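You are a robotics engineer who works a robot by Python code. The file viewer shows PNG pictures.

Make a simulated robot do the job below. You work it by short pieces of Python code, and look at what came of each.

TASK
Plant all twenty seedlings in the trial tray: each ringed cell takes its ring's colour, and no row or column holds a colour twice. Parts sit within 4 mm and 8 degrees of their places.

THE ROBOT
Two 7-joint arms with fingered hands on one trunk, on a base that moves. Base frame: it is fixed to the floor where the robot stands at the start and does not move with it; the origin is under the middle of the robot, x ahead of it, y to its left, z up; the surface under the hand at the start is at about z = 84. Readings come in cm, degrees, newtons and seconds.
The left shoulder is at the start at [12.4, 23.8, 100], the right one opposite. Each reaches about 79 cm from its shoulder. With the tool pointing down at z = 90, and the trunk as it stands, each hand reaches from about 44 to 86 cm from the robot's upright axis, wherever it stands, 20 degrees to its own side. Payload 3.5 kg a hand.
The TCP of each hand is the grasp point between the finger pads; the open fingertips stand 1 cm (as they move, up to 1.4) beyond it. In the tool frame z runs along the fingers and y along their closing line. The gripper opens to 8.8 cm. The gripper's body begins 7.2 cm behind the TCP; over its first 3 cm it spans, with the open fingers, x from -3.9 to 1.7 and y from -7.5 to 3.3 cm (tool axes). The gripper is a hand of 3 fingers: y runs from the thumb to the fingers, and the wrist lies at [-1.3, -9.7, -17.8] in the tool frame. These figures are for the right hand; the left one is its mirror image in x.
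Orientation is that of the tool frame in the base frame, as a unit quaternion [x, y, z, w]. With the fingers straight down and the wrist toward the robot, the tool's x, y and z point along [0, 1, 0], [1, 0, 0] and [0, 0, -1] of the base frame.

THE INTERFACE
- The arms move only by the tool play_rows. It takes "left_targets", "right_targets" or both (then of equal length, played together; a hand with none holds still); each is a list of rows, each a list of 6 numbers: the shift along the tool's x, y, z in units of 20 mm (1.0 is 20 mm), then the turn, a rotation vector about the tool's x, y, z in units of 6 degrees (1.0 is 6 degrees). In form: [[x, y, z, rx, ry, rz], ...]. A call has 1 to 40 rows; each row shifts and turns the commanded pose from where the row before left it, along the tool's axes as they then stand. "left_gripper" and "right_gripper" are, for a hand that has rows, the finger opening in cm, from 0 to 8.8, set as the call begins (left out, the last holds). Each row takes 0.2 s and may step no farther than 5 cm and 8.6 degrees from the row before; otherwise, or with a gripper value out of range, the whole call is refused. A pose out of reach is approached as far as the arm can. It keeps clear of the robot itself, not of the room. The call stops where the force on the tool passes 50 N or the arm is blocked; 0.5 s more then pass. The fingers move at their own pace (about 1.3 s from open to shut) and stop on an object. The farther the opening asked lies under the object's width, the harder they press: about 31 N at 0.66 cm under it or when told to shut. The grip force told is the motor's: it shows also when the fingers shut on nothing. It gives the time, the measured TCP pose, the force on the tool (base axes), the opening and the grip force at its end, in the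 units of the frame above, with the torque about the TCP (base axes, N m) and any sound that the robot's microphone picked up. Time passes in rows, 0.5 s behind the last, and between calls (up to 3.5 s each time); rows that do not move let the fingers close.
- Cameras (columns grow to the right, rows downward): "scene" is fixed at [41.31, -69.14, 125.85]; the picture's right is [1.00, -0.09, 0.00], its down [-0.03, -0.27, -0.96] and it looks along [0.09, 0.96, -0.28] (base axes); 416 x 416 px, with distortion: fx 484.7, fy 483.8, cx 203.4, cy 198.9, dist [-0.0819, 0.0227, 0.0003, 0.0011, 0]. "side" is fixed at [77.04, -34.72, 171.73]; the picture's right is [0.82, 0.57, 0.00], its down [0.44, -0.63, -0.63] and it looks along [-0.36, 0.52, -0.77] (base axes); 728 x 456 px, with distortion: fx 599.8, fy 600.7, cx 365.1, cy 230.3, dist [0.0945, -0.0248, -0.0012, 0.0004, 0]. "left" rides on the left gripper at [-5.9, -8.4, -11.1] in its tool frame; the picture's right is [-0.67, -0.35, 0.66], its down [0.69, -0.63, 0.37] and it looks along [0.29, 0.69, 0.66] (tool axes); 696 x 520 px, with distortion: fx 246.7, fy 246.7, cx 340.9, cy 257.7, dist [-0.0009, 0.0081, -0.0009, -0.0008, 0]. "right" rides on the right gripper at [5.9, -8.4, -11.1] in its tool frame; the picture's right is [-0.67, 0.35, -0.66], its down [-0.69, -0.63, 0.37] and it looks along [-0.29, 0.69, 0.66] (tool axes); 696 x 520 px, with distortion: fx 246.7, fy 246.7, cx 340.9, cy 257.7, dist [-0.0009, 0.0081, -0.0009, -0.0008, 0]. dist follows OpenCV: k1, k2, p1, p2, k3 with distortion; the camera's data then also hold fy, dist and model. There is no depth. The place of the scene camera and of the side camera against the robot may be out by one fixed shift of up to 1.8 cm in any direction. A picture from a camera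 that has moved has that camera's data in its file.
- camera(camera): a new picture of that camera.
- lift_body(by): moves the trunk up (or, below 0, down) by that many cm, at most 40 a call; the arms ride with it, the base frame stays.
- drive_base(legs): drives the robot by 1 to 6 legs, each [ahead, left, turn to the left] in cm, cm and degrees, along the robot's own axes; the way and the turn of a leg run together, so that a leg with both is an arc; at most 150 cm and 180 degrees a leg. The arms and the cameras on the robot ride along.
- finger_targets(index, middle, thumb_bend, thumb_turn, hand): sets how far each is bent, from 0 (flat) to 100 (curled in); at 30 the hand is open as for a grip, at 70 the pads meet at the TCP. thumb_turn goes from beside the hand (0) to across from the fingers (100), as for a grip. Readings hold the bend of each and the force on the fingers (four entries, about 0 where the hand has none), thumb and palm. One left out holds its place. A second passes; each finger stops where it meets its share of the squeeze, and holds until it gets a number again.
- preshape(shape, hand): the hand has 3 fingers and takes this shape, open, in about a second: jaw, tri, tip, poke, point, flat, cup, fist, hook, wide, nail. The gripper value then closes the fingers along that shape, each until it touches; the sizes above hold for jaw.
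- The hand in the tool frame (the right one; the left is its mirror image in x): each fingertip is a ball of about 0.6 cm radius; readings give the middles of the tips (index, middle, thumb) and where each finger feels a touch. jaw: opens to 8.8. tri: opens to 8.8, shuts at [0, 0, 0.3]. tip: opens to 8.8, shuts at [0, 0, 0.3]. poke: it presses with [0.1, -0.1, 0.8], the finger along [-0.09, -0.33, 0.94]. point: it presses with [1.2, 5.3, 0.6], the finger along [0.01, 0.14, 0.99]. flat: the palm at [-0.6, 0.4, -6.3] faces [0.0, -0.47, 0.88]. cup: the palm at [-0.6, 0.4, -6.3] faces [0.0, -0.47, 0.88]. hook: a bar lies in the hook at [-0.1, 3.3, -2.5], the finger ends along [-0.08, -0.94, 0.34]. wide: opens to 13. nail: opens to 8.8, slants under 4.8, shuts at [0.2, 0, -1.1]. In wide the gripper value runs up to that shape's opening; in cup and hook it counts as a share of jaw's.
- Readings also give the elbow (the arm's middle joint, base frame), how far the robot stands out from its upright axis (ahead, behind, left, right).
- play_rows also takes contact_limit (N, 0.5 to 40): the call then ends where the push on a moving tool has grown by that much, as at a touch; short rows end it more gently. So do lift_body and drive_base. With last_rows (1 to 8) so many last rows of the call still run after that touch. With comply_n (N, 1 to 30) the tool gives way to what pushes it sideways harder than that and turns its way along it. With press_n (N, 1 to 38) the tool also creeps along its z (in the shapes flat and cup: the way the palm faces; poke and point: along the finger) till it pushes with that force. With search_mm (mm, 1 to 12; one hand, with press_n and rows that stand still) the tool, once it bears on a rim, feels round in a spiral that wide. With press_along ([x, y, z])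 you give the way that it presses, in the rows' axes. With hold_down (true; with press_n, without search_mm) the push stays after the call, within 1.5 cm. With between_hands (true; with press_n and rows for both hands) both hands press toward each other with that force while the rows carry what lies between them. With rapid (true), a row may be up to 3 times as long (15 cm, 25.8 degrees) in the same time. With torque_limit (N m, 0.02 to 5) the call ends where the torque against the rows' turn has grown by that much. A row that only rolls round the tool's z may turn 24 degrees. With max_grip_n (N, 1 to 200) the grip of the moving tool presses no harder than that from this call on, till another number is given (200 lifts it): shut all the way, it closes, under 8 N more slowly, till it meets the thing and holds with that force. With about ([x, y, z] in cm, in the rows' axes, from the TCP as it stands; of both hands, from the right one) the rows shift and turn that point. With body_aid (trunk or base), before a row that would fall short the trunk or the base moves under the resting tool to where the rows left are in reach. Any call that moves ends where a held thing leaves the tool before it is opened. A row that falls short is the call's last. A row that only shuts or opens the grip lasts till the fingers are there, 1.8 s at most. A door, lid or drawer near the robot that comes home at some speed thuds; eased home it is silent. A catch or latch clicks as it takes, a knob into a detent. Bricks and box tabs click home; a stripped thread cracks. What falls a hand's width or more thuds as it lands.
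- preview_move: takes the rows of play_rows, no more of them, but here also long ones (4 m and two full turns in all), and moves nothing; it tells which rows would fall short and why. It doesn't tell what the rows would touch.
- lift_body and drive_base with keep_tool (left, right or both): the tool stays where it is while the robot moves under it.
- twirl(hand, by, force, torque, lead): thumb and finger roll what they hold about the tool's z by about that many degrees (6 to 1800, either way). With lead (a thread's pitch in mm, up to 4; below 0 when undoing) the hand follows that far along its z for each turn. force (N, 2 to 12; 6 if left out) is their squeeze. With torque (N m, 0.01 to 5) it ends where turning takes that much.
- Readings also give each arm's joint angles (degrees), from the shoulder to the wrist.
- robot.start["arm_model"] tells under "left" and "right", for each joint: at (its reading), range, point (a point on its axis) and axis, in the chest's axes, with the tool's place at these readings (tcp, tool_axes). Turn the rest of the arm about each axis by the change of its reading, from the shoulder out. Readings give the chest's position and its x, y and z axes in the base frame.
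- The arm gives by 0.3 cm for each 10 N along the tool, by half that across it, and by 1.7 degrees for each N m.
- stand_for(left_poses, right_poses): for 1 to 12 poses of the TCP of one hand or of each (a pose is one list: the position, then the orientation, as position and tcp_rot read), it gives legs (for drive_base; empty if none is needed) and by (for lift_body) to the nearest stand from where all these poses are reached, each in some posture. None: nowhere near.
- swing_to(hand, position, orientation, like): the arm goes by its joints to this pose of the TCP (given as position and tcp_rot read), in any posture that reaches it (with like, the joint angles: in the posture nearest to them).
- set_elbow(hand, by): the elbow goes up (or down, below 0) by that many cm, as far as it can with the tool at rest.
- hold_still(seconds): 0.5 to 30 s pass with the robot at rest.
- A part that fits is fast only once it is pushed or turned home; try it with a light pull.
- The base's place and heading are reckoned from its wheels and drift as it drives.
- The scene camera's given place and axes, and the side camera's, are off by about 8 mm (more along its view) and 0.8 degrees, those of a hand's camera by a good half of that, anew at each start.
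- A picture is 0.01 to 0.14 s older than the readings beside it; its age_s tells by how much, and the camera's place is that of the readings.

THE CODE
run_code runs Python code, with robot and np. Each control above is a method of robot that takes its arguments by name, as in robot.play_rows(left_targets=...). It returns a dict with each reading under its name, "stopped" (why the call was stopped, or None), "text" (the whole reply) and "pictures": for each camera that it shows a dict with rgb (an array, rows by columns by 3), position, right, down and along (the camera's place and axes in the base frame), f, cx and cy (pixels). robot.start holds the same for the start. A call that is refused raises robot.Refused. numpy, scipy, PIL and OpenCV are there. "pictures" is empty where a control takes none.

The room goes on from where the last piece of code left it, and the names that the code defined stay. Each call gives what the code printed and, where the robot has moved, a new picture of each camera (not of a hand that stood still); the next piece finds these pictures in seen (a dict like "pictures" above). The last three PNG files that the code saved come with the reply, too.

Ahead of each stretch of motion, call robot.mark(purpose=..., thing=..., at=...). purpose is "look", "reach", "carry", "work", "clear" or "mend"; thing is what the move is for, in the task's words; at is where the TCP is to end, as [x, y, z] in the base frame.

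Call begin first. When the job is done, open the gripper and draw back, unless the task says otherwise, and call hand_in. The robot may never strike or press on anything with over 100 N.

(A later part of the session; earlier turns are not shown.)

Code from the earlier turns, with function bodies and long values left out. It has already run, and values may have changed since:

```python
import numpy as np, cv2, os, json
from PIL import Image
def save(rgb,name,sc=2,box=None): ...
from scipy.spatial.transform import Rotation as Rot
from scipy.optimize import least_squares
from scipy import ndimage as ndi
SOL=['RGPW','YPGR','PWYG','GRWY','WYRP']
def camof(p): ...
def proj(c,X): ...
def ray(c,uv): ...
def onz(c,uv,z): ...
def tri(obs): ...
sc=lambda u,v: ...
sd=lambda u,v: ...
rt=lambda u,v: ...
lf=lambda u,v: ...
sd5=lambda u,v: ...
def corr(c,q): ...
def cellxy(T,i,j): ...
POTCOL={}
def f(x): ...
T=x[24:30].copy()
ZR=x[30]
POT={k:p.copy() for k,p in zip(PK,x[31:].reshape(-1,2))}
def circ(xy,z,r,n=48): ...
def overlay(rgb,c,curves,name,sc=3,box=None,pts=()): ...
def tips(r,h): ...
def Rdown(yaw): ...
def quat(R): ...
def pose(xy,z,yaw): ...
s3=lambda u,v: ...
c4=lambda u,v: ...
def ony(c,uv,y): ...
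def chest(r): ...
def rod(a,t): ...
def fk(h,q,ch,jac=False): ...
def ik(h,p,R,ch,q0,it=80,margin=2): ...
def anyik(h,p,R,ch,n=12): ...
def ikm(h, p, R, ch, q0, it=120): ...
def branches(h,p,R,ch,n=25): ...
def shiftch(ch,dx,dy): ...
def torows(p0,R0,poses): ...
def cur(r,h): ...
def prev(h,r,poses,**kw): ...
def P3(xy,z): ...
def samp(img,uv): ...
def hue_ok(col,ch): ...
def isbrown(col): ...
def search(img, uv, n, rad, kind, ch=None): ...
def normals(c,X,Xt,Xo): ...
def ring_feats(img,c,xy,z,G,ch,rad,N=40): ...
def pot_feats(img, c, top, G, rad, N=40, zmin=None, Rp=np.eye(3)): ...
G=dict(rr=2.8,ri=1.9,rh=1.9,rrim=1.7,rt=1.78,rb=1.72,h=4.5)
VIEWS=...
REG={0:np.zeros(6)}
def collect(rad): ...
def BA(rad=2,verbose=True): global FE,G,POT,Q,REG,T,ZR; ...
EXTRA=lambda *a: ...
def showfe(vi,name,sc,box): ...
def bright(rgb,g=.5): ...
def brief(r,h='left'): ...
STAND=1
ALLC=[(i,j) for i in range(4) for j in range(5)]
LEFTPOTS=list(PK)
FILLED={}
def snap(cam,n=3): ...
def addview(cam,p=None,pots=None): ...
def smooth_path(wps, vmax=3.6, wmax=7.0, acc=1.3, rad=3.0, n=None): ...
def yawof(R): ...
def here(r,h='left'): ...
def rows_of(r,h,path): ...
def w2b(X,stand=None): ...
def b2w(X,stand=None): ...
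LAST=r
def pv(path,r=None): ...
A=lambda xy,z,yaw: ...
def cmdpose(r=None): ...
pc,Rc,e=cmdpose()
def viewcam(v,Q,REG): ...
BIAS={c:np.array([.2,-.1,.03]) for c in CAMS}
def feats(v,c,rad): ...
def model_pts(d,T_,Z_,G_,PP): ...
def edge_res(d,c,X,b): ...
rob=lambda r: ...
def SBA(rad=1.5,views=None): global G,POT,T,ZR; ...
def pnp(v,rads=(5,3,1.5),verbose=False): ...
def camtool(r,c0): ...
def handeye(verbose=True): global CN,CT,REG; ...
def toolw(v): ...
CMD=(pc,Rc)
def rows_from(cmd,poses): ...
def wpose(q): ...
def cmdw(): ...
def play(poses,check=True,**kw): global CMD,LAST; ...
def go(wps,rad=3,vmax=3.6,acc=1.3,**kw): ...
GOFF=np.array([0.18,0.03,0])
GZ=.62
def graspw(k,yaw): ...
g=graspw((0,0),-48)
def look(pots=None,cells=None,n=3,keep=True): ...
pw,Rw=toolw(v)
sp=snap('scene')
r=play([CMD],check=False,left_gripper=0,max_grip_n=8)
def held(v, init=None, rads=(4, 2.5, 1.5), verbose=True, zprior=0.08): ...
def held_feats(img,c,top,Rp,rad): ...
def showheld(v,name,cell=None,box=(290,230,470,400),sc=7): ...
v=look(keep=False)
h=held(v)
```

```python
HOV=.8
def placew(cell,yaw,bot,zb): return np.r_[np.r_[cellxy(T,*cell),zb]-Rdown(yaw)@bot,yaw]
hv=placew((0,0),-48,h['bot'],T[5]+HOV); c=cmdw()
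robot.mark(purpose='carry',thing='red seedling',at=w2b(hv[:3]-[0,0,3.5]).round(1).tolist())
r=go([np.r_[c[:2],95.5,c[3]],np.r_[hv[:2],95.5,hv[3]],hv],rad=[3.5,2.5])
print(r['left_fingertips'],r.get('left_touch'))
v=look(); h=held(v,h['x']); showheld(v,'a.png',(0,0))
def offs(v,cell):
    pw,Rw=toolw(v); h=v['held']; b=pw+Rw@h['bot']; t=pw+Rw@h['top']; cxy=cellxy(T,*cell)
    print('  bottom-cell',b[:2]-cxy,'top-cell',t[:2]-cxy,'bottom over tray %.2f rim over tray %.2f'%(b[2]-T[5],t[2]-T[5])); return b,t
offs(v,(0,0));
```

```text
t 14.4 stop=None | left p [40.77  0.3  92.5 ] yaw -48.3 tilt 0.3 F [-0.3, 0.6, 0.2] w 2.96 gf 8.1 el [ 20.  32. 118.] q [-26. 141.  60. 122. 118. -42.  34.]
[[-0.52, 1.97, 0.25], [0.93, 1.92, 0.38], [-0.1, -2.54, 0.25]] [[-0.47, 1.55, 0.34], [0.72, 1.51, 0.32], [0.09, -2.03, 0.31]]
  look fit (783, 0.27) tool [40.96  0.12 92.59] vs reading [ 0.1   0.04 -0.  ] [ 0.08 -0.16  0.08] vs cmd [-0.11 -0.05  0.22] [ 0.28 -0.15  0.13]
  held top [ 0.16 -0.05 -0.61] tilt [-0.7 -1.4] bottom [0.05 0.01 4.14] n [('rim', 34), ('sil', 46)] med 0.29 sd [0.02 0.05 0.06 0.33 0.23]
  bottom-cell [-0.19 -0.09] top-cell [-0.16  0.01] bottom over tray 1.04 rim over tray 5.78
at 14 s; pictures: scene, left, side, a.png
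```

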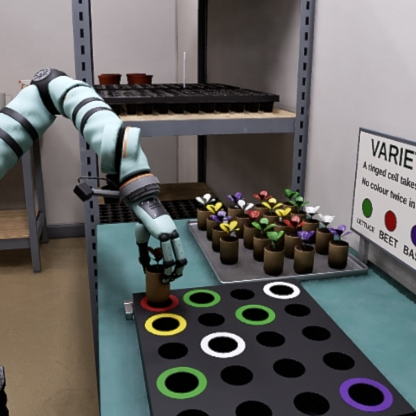

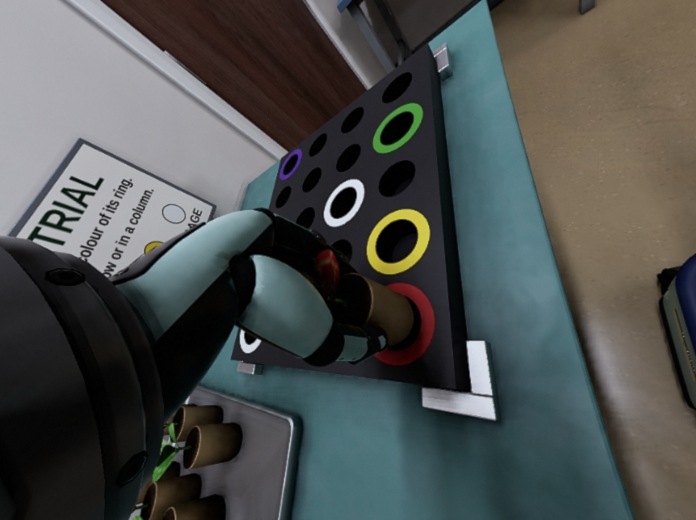

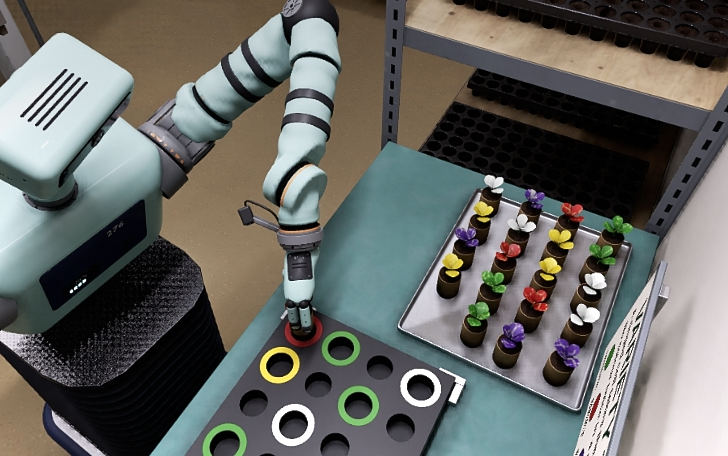

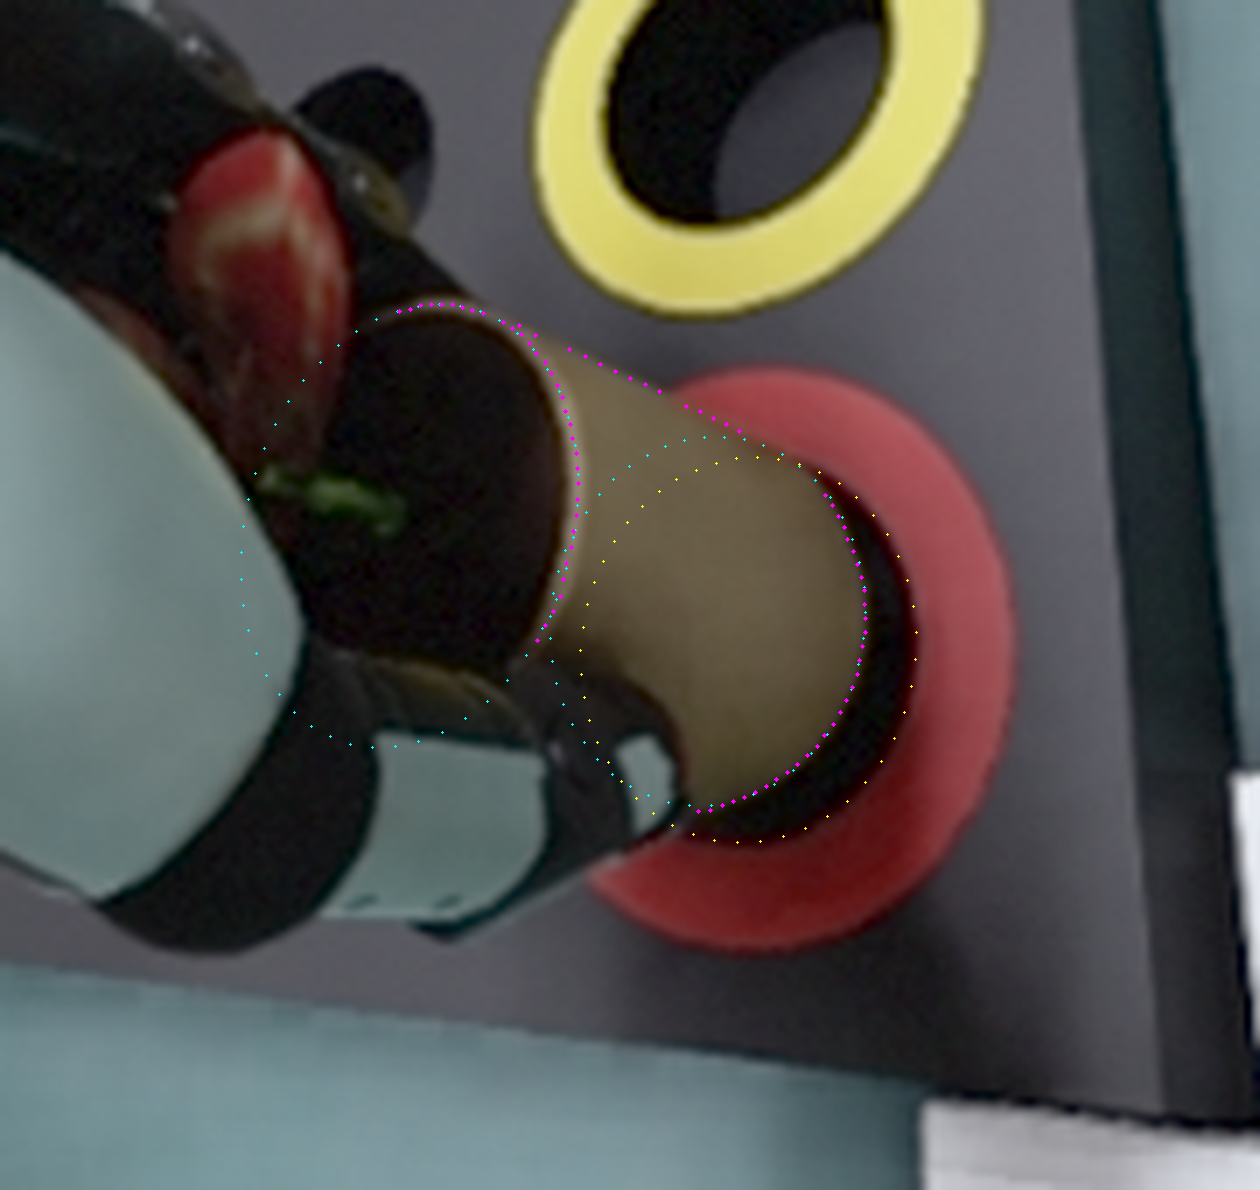

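```python
SEAT=1.95
def insert(v,cell,extra=0.0,limit=4):
    b,t=offs(v,cell); cxy=cellxy(T,*cell); d=cxy-(.75*b[:2]+.25*t[:2]); c=cmdw()
    hb=b[2]-T[5]; D=t[2]-T[5]-SEAT+extra
    zs=[hb*.2,hb*.55,hb+.05]; fr=[.7,1,1]
    while zs[-1]<D-.55: zs.append(zs[-1]+.5); fr.append(1)
    if D-zs[-1]>.3: zs.append(D-.2); fr.append(1)
    zs.append(D); fr.append(1)
    return play([wpose(c+[d[0]*f,d[1]*f,-z,0]) for z,f in zip(zs,fr)],contact_limit=limit)
r=insert(v,(0,0),extra=.1)
print(r['left_fingertips'],r.get('left_touch'),r['left_finger forces'])
v=look(cells=[c for c in ALLC if c!=(0,0)]); h=held(v,h['x']); showheld(v,'a.png',(0,0)); offs(v,(0,0));
```

```text
bottom-cell [-0.19 -0.09] top-cell [-0.16  0.01] bottom over tray 1.04 rim over tray 5.78
t 16.9 stop=stopped in row 10 (left hand): the force on the tool changed by as much as was asked; the commanded pose now lies on the row's line, as far along as the tool got | left p [41.13  0.43 88.83] yaw -48.3 tilt 0.3 F [0.0, 0.3, 0.7] w 2.96 gf 8.3 el [ 22.  31. 118.] q [-32. 142.  58. 124. 107. -36.  39.]
clock: 16.9

[[-0.52, 1.97, 0.25], [0.93, 1.92, 0.38], [-0.1, -2.54, 0.25]] [[-0.51, 1.6, 0.28], [0.76, 1.51, 0.27], [-0.06, -2.18, 0.27]] [5.6, 2.9, 0.0, 0.1, 8.6, 0.0]
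  look fit (671, 0.27) tool [41.16  0.21 88.95] vs reading [0.13 0.09 0.17] [ 0.04 -0.1   0.01] vs cmd [-0.12  0.01  0.17] [ 0.31 -0.18  0.12]
  held top [ 0.16 -0.04 -0.61] tilt [-0.47  0.22] bottom [ 0.17 -0.    4.14] n [('rim', 33), ('sil', 5)] med 0.20 sd [0.03 0.07 0.08 1.05 0.97]
  bottom-cell [0.1 0.1] top-cell [0.05 0.09] bottom over tray -2.59 rim over tray 2.15
at 17 s; pictures: scene, left, side, a.png
```

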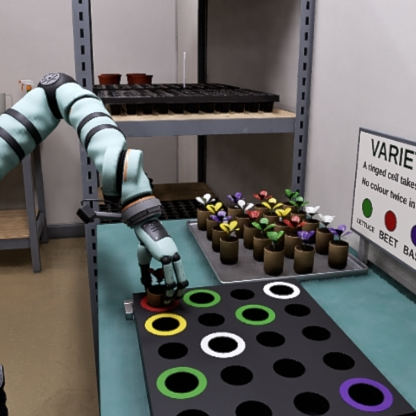

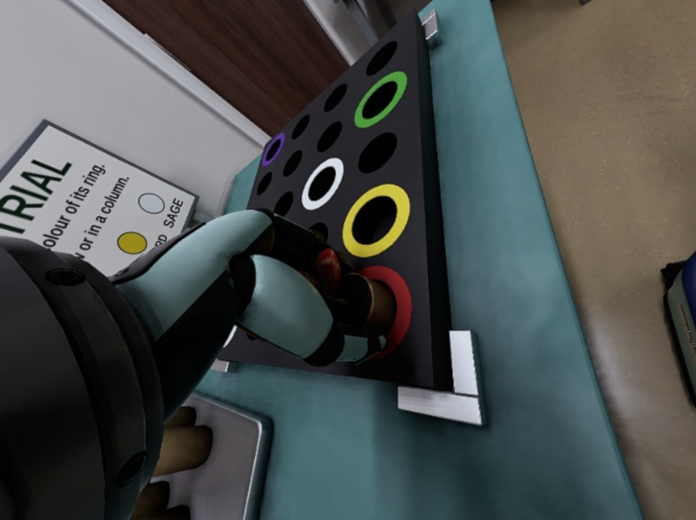

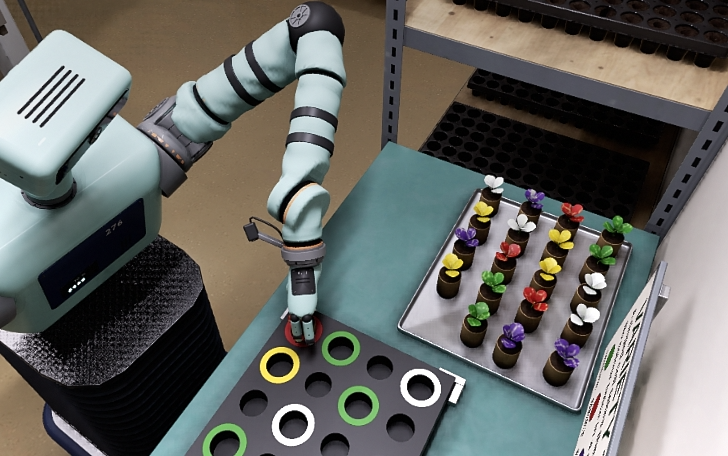

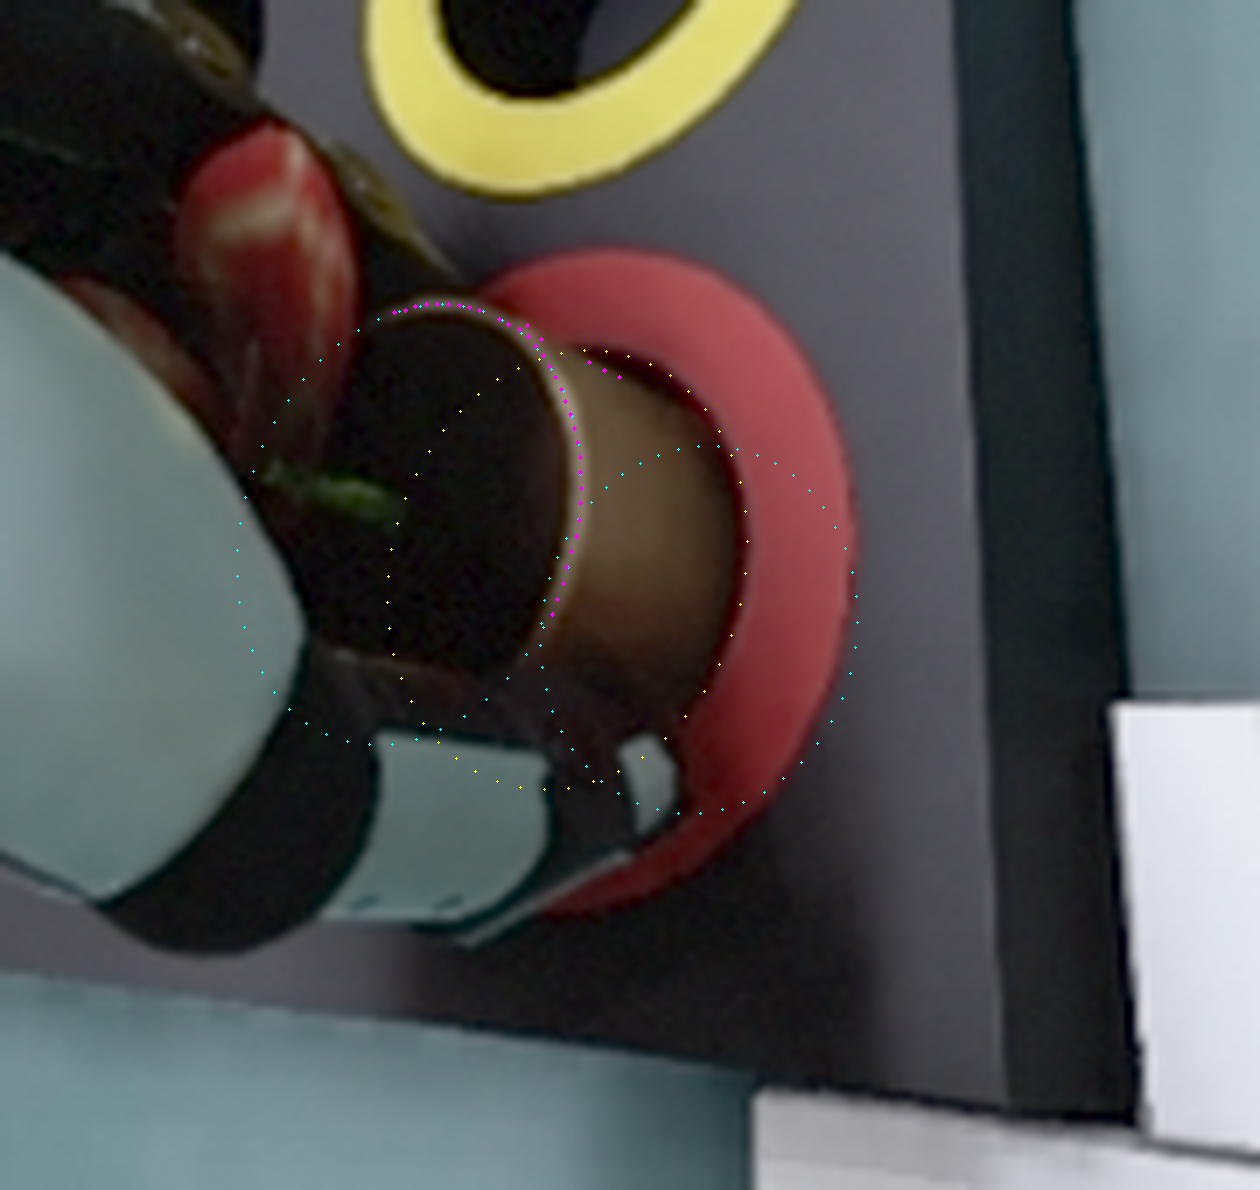

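```python
FILLED[(0,0)]='R'; SEAT=2.1
ch=chest(LAST); q0=np.array(LAST['left_joint angles'])
c=cmdw()
for z1,z2 in [(97,98),(100,100)]:
  qa,e,P=ik('left',w2b(np.r_[c[:2],z1]),Rdown(-48),ch,q0)
  for yaw in (-38,):
    g=graspw((0,1),yaw)
    for seed in ([70,70,-25,95,110,-95,20],[95,80,-65,95,135,-70,5]):
        qb,e,P=ik('left',w2b(np.r_[g[:2],z2]),Rdown(yaw),ch,np.array(seed,float))
        print(z1,z2,qa.round(),qb.round(),e)
        for t in np.linspace(0,1,9):
            p,R,P=fk('left',qa+(qb-qa)*t,ch); print('   ',p.round(1),'tilt %.0f'%np.degrees(np.arccos(-R[2,2])),'el',P[3].round(),'wr',P[5].round())
```

```text
97 98 [-25. 140.  64. 118. 129. -50.  30.] [  78.   75.  -23.   86.  124. -102.   22.] 0.0005452738131462173
    [41.1  0.5 96.9] tilt 0 el [ 19.  32. 119.] wr [ 36.   9. 115.]
    [ 44.8   8.7 101.6] tilt 7 el [ 15.  35. 118.] wr [ 36.  15. 119.]
    [ 46.4  16.7 105. ] tilt 11 el [ 12.  38. 117.] wr [ 35.  22. 121.]
    [ 46.9  23.5 106.3] tilt 13 el [ 11.  40. 113.] wr [ 35.  28. 122.]
    [ 47.4  28.3 105.5] tilt 12 el [ 11.  42. 110.] wr [ 35.  33. 121.]
    [ 48.5  30.4 103.3] tilt 10 el [ 13.  43. 106.] wr [ 37.  36. 119.]
    [ 50.5  29.8 100.7] tilt 8 el [ 16.  42. 103.] wr [ 40.  36. 117.]
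    [52.9 26.6 98.7] tilt 5 el [ 20.  40. 101.] wr [ 44.  34. 116.]
    [55.1 21.8 97.9] tilt 0 el [ 25.  37. 101.] wr [ 48.  29. 116.]
97 98 [-25. 140.  64. 118. 129. -50.  30.] [102.  88. -65.  87. 133. -79.   9.] 0.0011135830220904074
    [41.1  0.5 96.9] tilt 0 el [ 19.  32. 119.] wr [ 36.   9. 115.]
    [ 45.    8.7 100.8] tilt 7 el [ 15.  34. 119.] wr [ 36.  15. 118.]
    [ 46.8  16.6 103.8] tilt 10 el [ 12.  37. 118.] wr [ 36.  22. 120.]
    [ 47.5  23.1 104.9] tilt 11 el [ 10.  39. 115.] wr [ 36.  28. 121.]
    [ 48.3  27.4 104. ] tilt 11 el [ 10.  41. 112.] wr [ 36.  33. 120.]
    [ 49.6  28.9 101.9] tilt 10 el [ 12.  42. 109.] wr [ 38.  35. 118.]
    [51.4 27.8 99.7] tilt 9 el [ 15.  42. 108.] wr [ 42.  35. 116.]
    [53.4 25.1 98.2] tilt 6 el [ 18.  40. 107.] wr [ 45.  33. 115.]
    [55.1 21.8 97.9] tilt 0 el [ 22.  38. 109.] wr [ 48.  29. 116.]
100 100 [-23. 140.  66. 114. 135. -55.  29.] [  81.   75.  -24.   84.  126. -105.   24.] 0.0013399011774855054
    [41.1  0.5 99.9] tilt 0 el [ 19.  32. 119.] wr [ 36.   9. 118.]
    [ 44.4   8.8 104.5] tilt 7 el [ 15.  35. 119.] wr [ 36.  15. 122.]
    [ 45.8  16.9 107.7] tilt 11 el [ 12.  38. 117.] wr [ 35.  22. 124.]
    [ 46.2  23.8 108.8] tilt 12 el [ 10.  40. 113.] wr [ 34.  29. 124.]
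    [ 46.7  28.6 107.7] tilt 12 el [ 11.  42. 110.] wr [ 35.  34. 123.]
    [ 48.1  30.6 105.3] tilt 11 el [ 13.  42. 106.] wr [ 37.  36. 121.]
    [ 50.2  29.9 102.6] tilt 9 el [ 16.  42. 103.] wr [ 40.  37. 119.]
    [ 52.8  26.7 100.6] tilt 6 el [ 21.  40. 102.] wr [ 44.  34. 117.]
    [55.1 21.8 99.9] tilt 0 el [ 26.  37. 102.] wr [ 48.  29. 118.]
100 100 [-23. 140.  66. 114. 135. -55.  29.] [105.  87. -65.  85. 135. -82.  11.] 0.0016205336803729986
    [41.1  0.5 99.9] tilt 0 el [ 19.  32. 119.] wr [ 36.   9. 118.]
    [ 44.6   8.8 103.8] tilt 7 el [ 15.  34. 119.] wr [ 36.  15. 121.]
    [ 46.3  16.8 106.6] tilt 10 el [ 11.  37. 118.] wr [ 36.  22. 123.]
    [ 46.9  23.3 107.5] tilt 11 el [ 10.  39. 115.] wr [ 35.  29. 123.]
    [ 47.7  27.6 106.3] tilt 12 el [ 10.  41. 112.] wr [ 36.  33. 122.]
    [ 49.2  29.  104. ] tilt 11 el [ 12.  42. 109.] wr [ 38.  36. 120.]
    [ 51.2  27.9 101.7] tilt 10 el [ 15.  42. 108.] wr [ 41.  36. 118.]
    [ 53.3  25.1 100.1] tilt 6 el [ 19.  40. 108.] wr [ 45.  33. 117.]
    [55.1 21.8 99.9] tilt 0 el [ 22.  38. 109.] wr [ 48.  29. 118.]
at 17 s; pictures: none, as the robot has not moved
```

```python
OPEN=5.6
c=cmdw()
robot.mark(purpose='clear',thing='red seedling',at=w2b(np.r_[c[:2],96.5]).round(1).tolist())
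r=play([CMD],check=False,left_gripper=OPEN)
r=go([np.r_[c[:2],96.5,c[3]]])
v=look(cells=[c_ for c_ in ALLC if c_ not in FILLED])
g=graspw((0,1),-38); pb,Rb=wpose(np.r_[g[:2],97,g[3]])
robot.mark(purpose='reach',thing='yellow seedling',at=w2b(g[:3]).round(1).tolist())
r=robot.swing_to(hand='left',position=pb.tolist(),orientation=quat(Rb),like=[78,75,-23,86,124,-102,22]); LAST=r; brief(r)
CMD=cmdpose()[:2]; print(CMD[0]-pb)
v=look(cells=[c_ for c_ in ALLC if c_ not in FILLED])
handeye()
```

```text
t 18.2 stop=None | left p [41.14  0.41 88.8 ] yaw -48.3 tilt 0.2 F [-1.0, -0.3, -0.2] w 5.70 gf 0.0 el [ 22.  31. 117.] q [-32. 142.  58. 124. 107. -36.  39.]
t 19.7 stop=None | left p [41.14  0.41 96.48] yaw -48.3 tilt 0.2 F [-0.4, -0.3, 0.2] w 5.73 gf 0.1 el [ 19.  32. 119.] q [-24. 140.  64. 118. 128. -49.  31.]
  look fit (830, 0.26) tool [41.23  0.16 96.66] vs reading [0.   0.08 0.05] [ 0.03 -0.01  0.11] vs cmd [-0.05 -0.05  0.16] [ 0.27 -0.16  0.14]
t 22.5 stop=None | left p [55.1  21.79 96.95] yaw -38.5 tilt 0.2 F [-0.5, 0.7, -0.3] w 5.73 gf 0.2 el [ 25.  38. 101.] q [  76.   76.  -24.   88.  124. -100.   22.]
[-0.06 -0.03 -0.01]
  look fit (890, 0.29) tool [55.13 21.56 97.06] vs reading [0.09 0.07 0.01] [ 0.11 -0.04 -0.06] vs cmd [-0.04 -0.02  0.08] [ 0.05 -0.04 -0.11]
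Q [-0.32 -0.11 -0.06 -0.24 -0.22  0.26] REG {0: array([ 0.1 , -0.22,  0.05, -0.01, -0.  ,  0.12]), 1: array([ 0.19, -0.22,  0.05, -0.01, -0.  ,  0.21])}
[[-0.   -0.   -0.01 -0.03  0.02 -0.01]
 [-0.01 -0.01 -0.01  0.    0.04  0.  ]
 [ 0.02 -0.01  0.    0.02  0.11 -0.06]
 [-0.07 -0.06 -0.02 -0.03 -0.02 -0.04]
 [ 0.07  0.03 -0.04  0.03 -0.06  0.06]
 [ 0.01  0.03  0.06  0.02 -0.04  0.01]
 [-0.03  0.01  0.03  0.02 -0.04  0.09]
 [ 0.01  0.01 -0.01  0.02 -0.04 -0.03]]
tips [-0.73  0.35  0.7  -0.42 -0.06 -0.32 -0.71 -0.16]
at 22 s; pictures: scene, left, side
```

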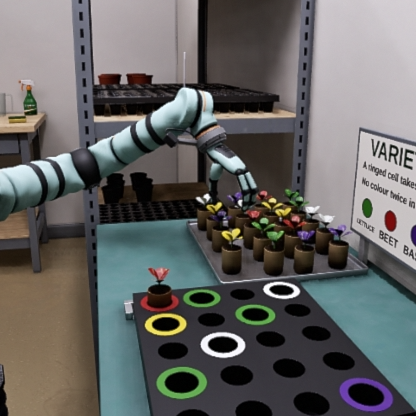

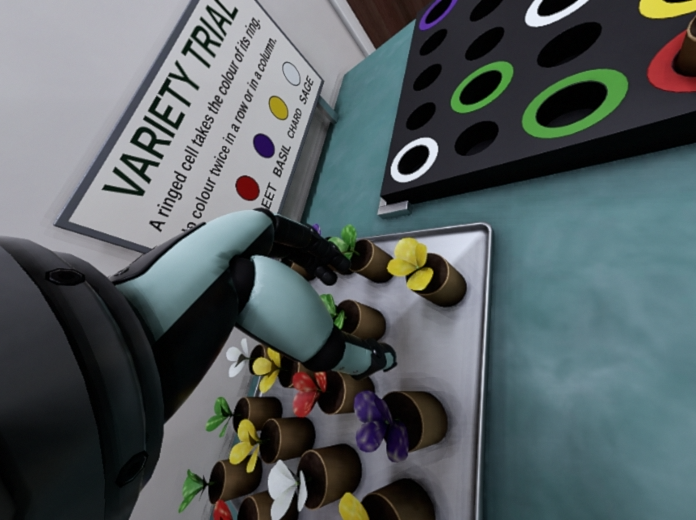

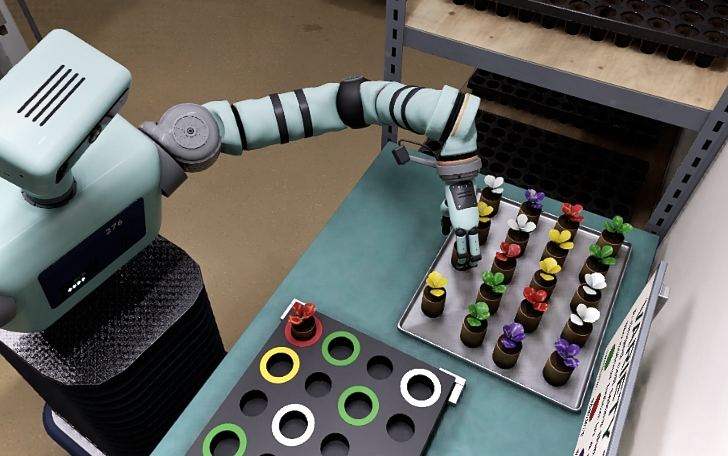

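```python
print(LAST['text'].split('right_position')[0])
def fixedview(cam):
    p=snap(cam,2); v0=[v for v in VIEWS if v['cam']==cam][0]
    return dict(cam=cam,img=p['img'],cw=v0['cw'])
def fitpot(views,xy,rads=(4,2.5,1.5),z=None,zmin=None):
    xy=np.array(xy,float); z=ZR if z is None else z; n=0; med=9
    for rad in rads:
        F=[(v,f) for v in views for f in pot_feats(v['img'],v['cw'],np.r_[xy,z],G,rad*(1 if v['cam']=='left' else .7),zmin=zmin)]
        if not F: return xy,0,9
        def res(x):
            out=[]
            for v,(kind,e,s,uv,nn) in F:
                rr=G['rrim'] if kind=='rim' else G['rt']+(G['rb']-G['rt'])*s
                X=np.r_[x,z]+e*np.reshape(rr,(-1,1))-np.outer(s*G['h'],[0,0,1]); out.append(((proj(v['cw'],X)-uv)*nn).sum(1)/.45)
            return np.concatenate(out)
        x0=xy.copy(); s=least_squares(lambda x:np.r_[rob(res(x)/max(1,rad/1.5)),(x-x0)/.5],xy); xy=s.x; r_=res(xy); n=int((np.abs(r_)<1.5).sum()); med=np.median(np.abs(r_))
    return xy,n,round(float(med),2)
vs=fixedview('side'); vc=fixedview('scene'); vl=VIEWS[-1]
for k in LEFTPOTS:
    xy,n,m=fitpot([vs,vc,vl],POT[k]); print(k,POTCOL[k],xy-POT[k],n,m)
guess=onz(vs['cw'],np.array([435.,294]),ZR)[:2]; print(guess,fitpot([vs,vc,vl],guess,rads=(6,4,2.5,1.5)))
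cu=[circ(POT[k],ZR,1.85,24) for k in LEFTPOTS]
overlay(vs['img'].astype(np.uint8),vs['cw'],cu,'a.png',5,(390,165,650,420))
overlay(bright(VIEWS[-2]['img'],.7),VIEWS[-2]['cw'],cu,'b.png',3,(100,250,500,520));
```

```text
clock: 22.5
left_position: [55.1, 21.79, 96.95]
left_tcp_rot: [0.901, 0.435, -0.001, -0.001]
left_force: [-0.5, 0.7, -0.3]
left_wrist_torque: [0.02, -0.02, -0.02]
left_gripper_width: 5.73
left_grasp_force: 0.2
left_shape: jaw
left_bend: [44.0, 45.0, 44.0, 99.0]
left_finger forces: [0.1, 0.1, 0.0, 0.0, 0.0, 0.0]
left_fingertips: [[-0.43, 3.41, 0.34], [1.03, 3.45, 0.25], [0.08, -3.51, 0.33]]
left_joint angles: [76.2, 75.9, -23.7, 88.0, 123.6, -99.8, 21.5]
left_elbow: [24.58, 37.92, 101.2]

(0, 1) Y [ 0.34 -0.28] 3 0.4
(0, 2) P [-0.02  0.  ] 64 0.37
(0, 3) Y [-0.01  0.01] 47 0.41
(0, 4) W [-0.01 -0.04] 52 0.33
(1, 0) G [-0.01 -0.01] 105 0.25
(1, 1) G [0.   0.01] 72 0.4
(1, 2) R [-0.01 -0.01] 70 0.32
(1, 3) W [0.01 0.01] 87 0.23
(1, 4) P [ 0.01 -0.02] 30 0.17
(2, 0) P [-0.   -0.01] 87 0.37
(2, 1) R [ 0.   -0.01] 47 0.37
(2, 2) Y [-0.   -0.01] 39 0.22
(2, 3) Y [0.01 0.  ] 75 0.31
(2, 4) R [-0. -0.] 45 0.28
(3, 0) P [0.02 0.02] 76 0.34
(3, 1) W [ 0.01 -0.01] 53 0.23
(3, 2) W [0.01 0.01] 51 0.36
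(3, 3) G [ 0.01 -0.02] 56 0.3
(3, 4) G [-0.01 -0.01] 49 0.32
[55.4  16.88] (array([55.19, 17.05]), 106, 0.3)
at 22 s; pictures: a.png, b.png
```

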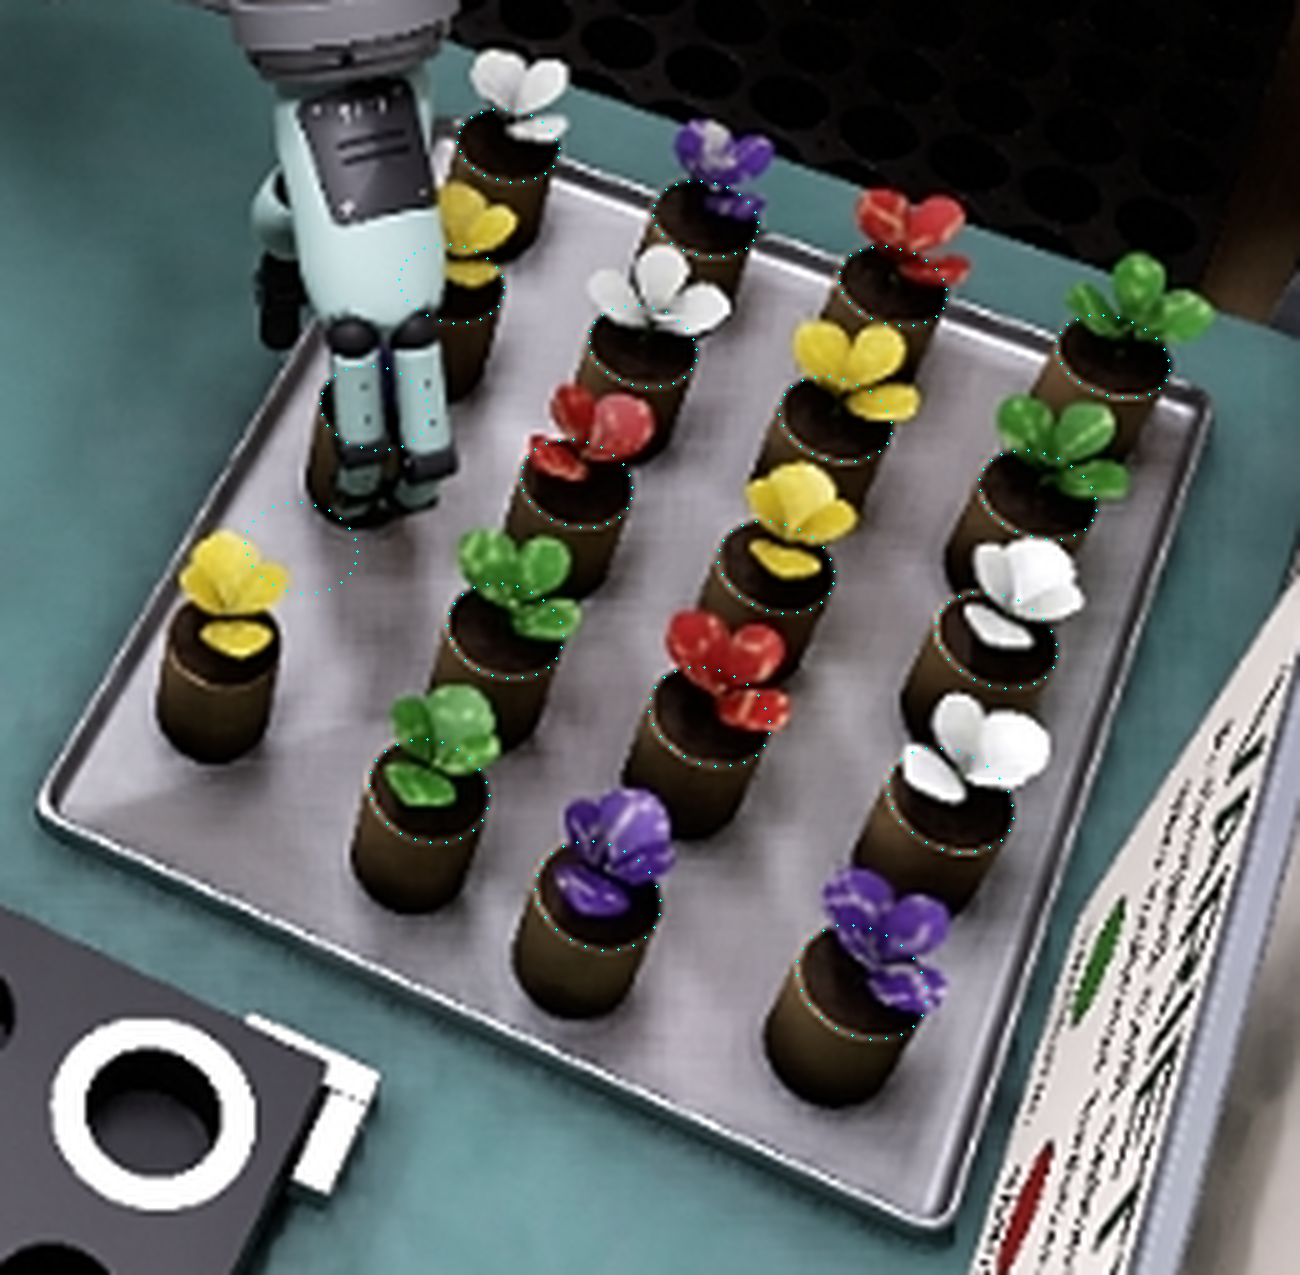

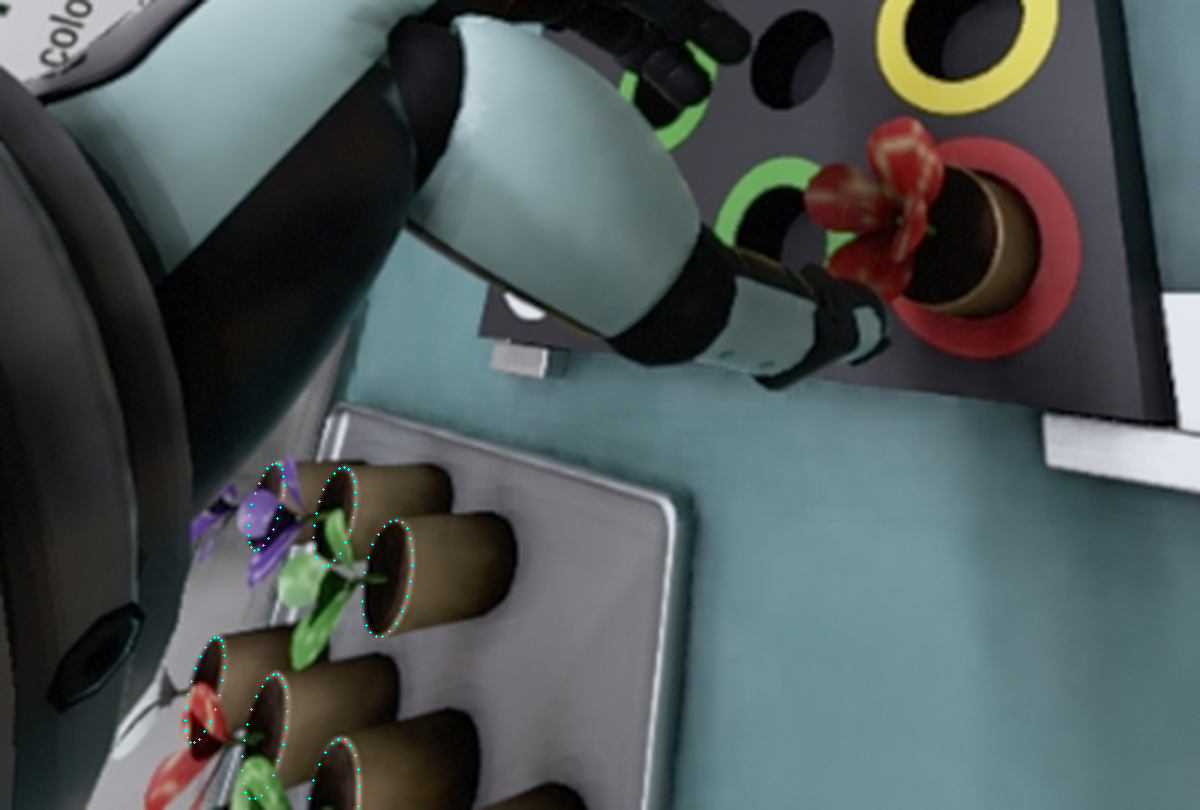

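```python
POT[(0,1)]=fitpot([vs,vc,vl],[55.19,17.05])[0]
for v in VIEWS:
    if (0,1) in v['pots']: v['pots'].remove((0,1))
pw,Rw=toolw(VIEWS[6]); cs,cd=vc['cw'],vs['cw']
a8=lambda u,v:np.array([170+u/8-.5,110+v/8-.5]); b7=lambda u,v:np.array([380+u/7-.5,160+v/7-.5])
for nm,a,b in [('iMCP',(678,570),(467,765)),('mMCP',(738,555),(563,767)),('iPIP',(728,745),(473,935)),('mPIP',(810,740),(568,965)),('iDIP',(730,845),(472,1000)),('mDIP',(800,845),(550,1020)),('cam',(115,280),(115,150))]:
    X,e=tri([(cs,a8(*a)),(cd,b7(*b))]); print(nm,Rw.T@(X-pw),e)
for nm,a in [('tIP',(478,745)),('tIPout',(443,745)),('tMCP',(482,635)),('tMCPout',(445,625)),('tbase',(505,540)),('ttip',(484,815))]:
    d=Rw.T@ray(cs,a8(*a)); o=Rw.T@(cs['t']-pw); print(nm,o+d*(-o[0]/d[0]))
```

```text
iMCP [-0.95  2.53 -6.96] [array([0.4, 0.2]), array([-0.3, -0.5])]
mMCP [ 0.89  2.83 -7.  ] [array([0.5, 0.2]), array([-0.4, -0.6])]
iPIP [-0.78  3.99 -3.18] [array([0.7, 0.4]), array([-0.5, -0.8])]
mPIP [ 0.98  4.92 -3.11] [array([0.5, 0.3]), array([-0.4, -0.7])]
iDIP [-0.57  4.02 -0.81] [array([0.8, 0.4]), array([-0.6, -0.9])]
mDIP [ 1.    4.71 -0.64] [array([0.2, 0.1]), array([-0.2, -0.3])]
cam [ -6.24  -9.58 -12.61] [array([0.1, 0.1]), array([-0.1, -0.1])]
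tIP [ 0.   -3.86 -1.45]
tIPout [ 0.   -4.93 -1.23]
tMCP [ 0.   -3.81 -4.14]
tMCPout [ 0.   -4.93 -4.18]
tbase [ 0.   -3.19 -6.53]
ttip [ 0.   -3.64  0.24]
at 22 s; pictures: none, as the robot has not moved
```

```python
def chain(pts,n=4):
    out=[]
    for a,b in zip(pts[:-1],pts[1:]):
        for t in np.linspace(0,1,n,endpoint=False): out.append(np.array(a)*(1-t)+np.array(b)*t)
    return out+[np.array(pts[-1],float)]
HAND=np.array(chain([(-.4,3.45,.35,.6),(-.55,3.9,-.8,.65),(-.75,4.0,-3.2,.75),(-.9,2.3,-7,.9)])+chain([(.95,3.4,.3,.6),(1.0,4.2,-.7,.65),(1.0,4.5,-3.1,.75),(.95,2.5,-7,.9)])
   +chain([(0,-3.5,.3,.6),(0,-3.95,-1.5,.85),(0,-3.9,-4.2,1.0),(0,-3.2,-6.5,1.5)])+chain([(.3,1.2,-8,1.9),(.8,-3,-11.5,2.4),(1.3,-6.3,-13.5,4.0),(1.3,-9.7,-17.8,5.0)])+[np.array((-6.1,-9.3,-12.3,2.2))])
POTM=np.array([(0.15,0,z,1.95) for z in (1,2.2)]+[(0.15+1.3*np.cos(a),1.3*np.sin(a),3.55,.62) for a in np.arange(8)*np.pi/4]+[(0.15,0,3.55,.62)])
def obstacles(skip=()):
    return np.array([POT[k] for k in LEFTPOTS if ('p',k) not in skip]+[cellxy(T,*k) for k in FILLED if ('c',k) not in skip]).reshape(-1,2)
SIGN0=np.array([80.65,23.2]); SN=np.array([np.cos(np.radians(7)),np.sin(np.radians(7))]); ST=np.array([-SN[1],SN[0]])
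def clear(q,obs,load=False):
    M=np.r_[HAND,POTM] if load else HAND; X=q[:3]+M[:,:3]@Rdown(q[3]).T; r=M[:,3]; d=9
    if len(obs):
        h=np.linalg.norm(X[:,None,:2]-obs[None],axis=2); z=X[:,2:3]
        for R_,z0,z1 in [(1.92,80,ZR),(1.5,ZR,ZR+2),(2.3,ZR+2,ZR+3.5)]:
            d=min(d,(np.hypot(np.maximum(h-R_,0),np.maximum(np.maximum(z0-z,z-z1),0))-r[:,None]).min())
    u=(X[:,:2]-SIGN0)@SN; w=(X[:,:2]-SIGN0)@ST
    ds=(np.linalg.norm(np.c_[np.maximum(-u,0),np.maximum(w,0),np.maximum(X[:,2]-112,0)],axis=1)-r).min()
    sh=(np.array([24.5,48.5])-X[:,:2])@ST; dsh=(np.hypot(np.maximum(sh,0),np.maximum(104-X[:,2],0))-r).min()
    return d,ds,dsh
def vclear(xy,yaw,obs):
    q=np.r_[np.r_[xy,ZR-GZ]-Rdown(yaw)@GOFF,yaw]
    return np.min([clear(q+[0,0,dz,0],obs) for dz in np.arange(0,6,.75)],0)
PLAN=[((0,1),(1,4)),((1,0),(0,3)),((1,1),(1,0)),((0,2),(1,1)),((1,2),(1,3)),((0,3),(0,1)),((1,3),(1,2)),((0,4),(0,4)),((1,4),(0,2)),
      ((2,0),(3,4)),((2,1),(2,4)),((2,2),(3,3)),((3,1),(3,0)),((3,0),(2,0)),((3,2),(2,3)),((2,3),(2,2)),((3,3),(3,2)),((2,4),(3,1)),((3,4),(2,1))]
LP,FI=list(LEFTPOTS),dict(FILLED); YS=(-68,-58,-48,-38,-28,-13,7,22,37,45,52,62,72)
print(' '*14,np.array(YS,float))
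for k,cl in PLAN:
    assert POTCOL[k]==SOL[cl[1]][cl[0]]
    LEFTPOTS.remove(k); o=obstacles()
    print(k,POTCOL[k],cl,np.array([min(9.,*vclear(POT[k],y,o)) for y in YS]).round(1),'| cell',np.array([vclear(cellxy(T,*cl),y,o)[0] for y in (-48,-38,-28)]).round(1))
    FILLED[cl]=POTCOL[k]
LEFTPOTS[:]=LP; FILLED.clear(); FILLED.update(FI)
```

```text
[-68. -58. -48. -38. -28. -13.   7.  22.  37.  45.  52.  62.  72.]
(0, 1) Y (1, 4) [3.2 2.4 1.7 1.1 0.7 0.6 1.  1.3 1.7 2.  2.  2.2 2.5] | cell [9. 9. 9.]
(1, 0) G (0, 3) [-0.   0.5  0.3 -0.4 -0.8 -0.8 -0.8 -0.8 -0.2  0.3  0.7  0.2 -0.4] | cell [2.  2.2 2.5]
(1, 1) G (1, 0) [-0.   0.5  1.1  0.9  0.2 -0.6 -0.6 -0.3  0.1  0.5  0.9  0.2 -0.4] | cell [2.  1.4 0.8]
(0, 2) P (1, 1) [-0.1  0.5  1.1  1.4  0.7 -0.1 -0.2  0.1  0.4  0.8  0.6 -0.1 -0.7] | cell [1.1 1.7 2.4]
(1, 2) R (1, 3) [-0.   0.5  1.1  0.9  0.2 -0.6 -0.4 -0.2  0.2  0.7  1.   0.2 -0.4] | cell [0.3 0.9 0.8]
(0, 3) Y (0, 1) [ 0.3  0.7  1.3  1.3  0.6 -0.4 -0.6 -0.2  0.   0.4  0.8  1.   0.4] | cell [1.1 1.  0.2]
(1, 3) W (1, 2) [-0.   0.5  1.1  0.9  0.2 -0.6 -0.6 -0.3  0.1  0.5  0.9  0.2 -0.4] | cell [0.3 0.9 1.5]
(0, 4) W (0, 4) [-4.9 -4.5 -3.8 -2.9 -1.7  0.1  0.2  0.4  0.8  1.2  1.6  2.2  2.8] | cell [1.1 1.  0.2]
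(1, 4) P (0, 2) [-4.8 -4.4 -3.7 -2.8 -1.6 -0.6 -0.6 -0.3  0.1  0.5  0.9  1.5  2.1] | cell [0.3 0.9 0.2]
(2, 0) P (3, 4) [1.3 1.8 2.4 2.3 1.6 0.7 0.2 0.7 0.8 1.1 1.3 0.7 0.3] | cell [6.2 6.  6. ]
(2, 1) R (2, 4) [-0.1  0.4  1.   1.7  1.1  0.2 -0.1  0.3  0.5  0.8  0.7  0.  -0.6] | cell [1.7 1.  0.2]
(2, 2) Y (3, 3) [ 0.1  0.6  1.2  1.5  0.7 -0.2 -0.5 -0.1  0.1  0.4  0.8  0.4 -0.2] | cell [0.3 0.9 1.5]
(3, 1) W (3, 0) [-0.3  0.1 -0.  -0.5 -0.3 -0.2  0.6  1.4  2.   1.5  1.   0.2 -0.4] | cell [6.4 6.  6. ]
(3, 0) P (2, 0) [ 1.3  1.2  0.6  0.1 -0.3 -0.6 -0.6 -0.3 -0.1  0.2  0.4  0.8  0.7] | cell [1.7 1.  0.2]
(3, 2) W (2, 3) [-0.5 -0.   0.6  1.3  1.9  2.8  3.8  2.9  1.9  1.4  0.9  0.1 -0.6] | cell [0.3 0.9 0.2]
(2, 3) Y (2, 2) [-0.   0.5  1.1  0.9  0.2 -0.6 -0.6 -0.3  0.1  0.5  0.9  0.2 -0.4] | cell [0.3 0.9 0.8]
(3, 3) G (3, 2) [ 0.6  1.2  1.8  2.4  2.5  3.1  3.9  3.   2.   1.4  0.9  0.2 -0.2] | cell [0.3 0.9 0.8]
(2, 4) R (3, 1) [-4.8 -4.4 -3.7 -2.8 -1.6  0.2  0.   0.4  0.6  1.   1.3  2.   2.6] | cell [0.3 0.9 1.5]
(3, 4) G (2, 1) [-5.  -4.8 -4.1 -3.2 -2.   0.1  3.4  5.9  7.1  7.   6.9  6.7  6.6] | cell [0.3 0.9 0.2]
at 22 s; pictures: none, as the robot has not moved
```

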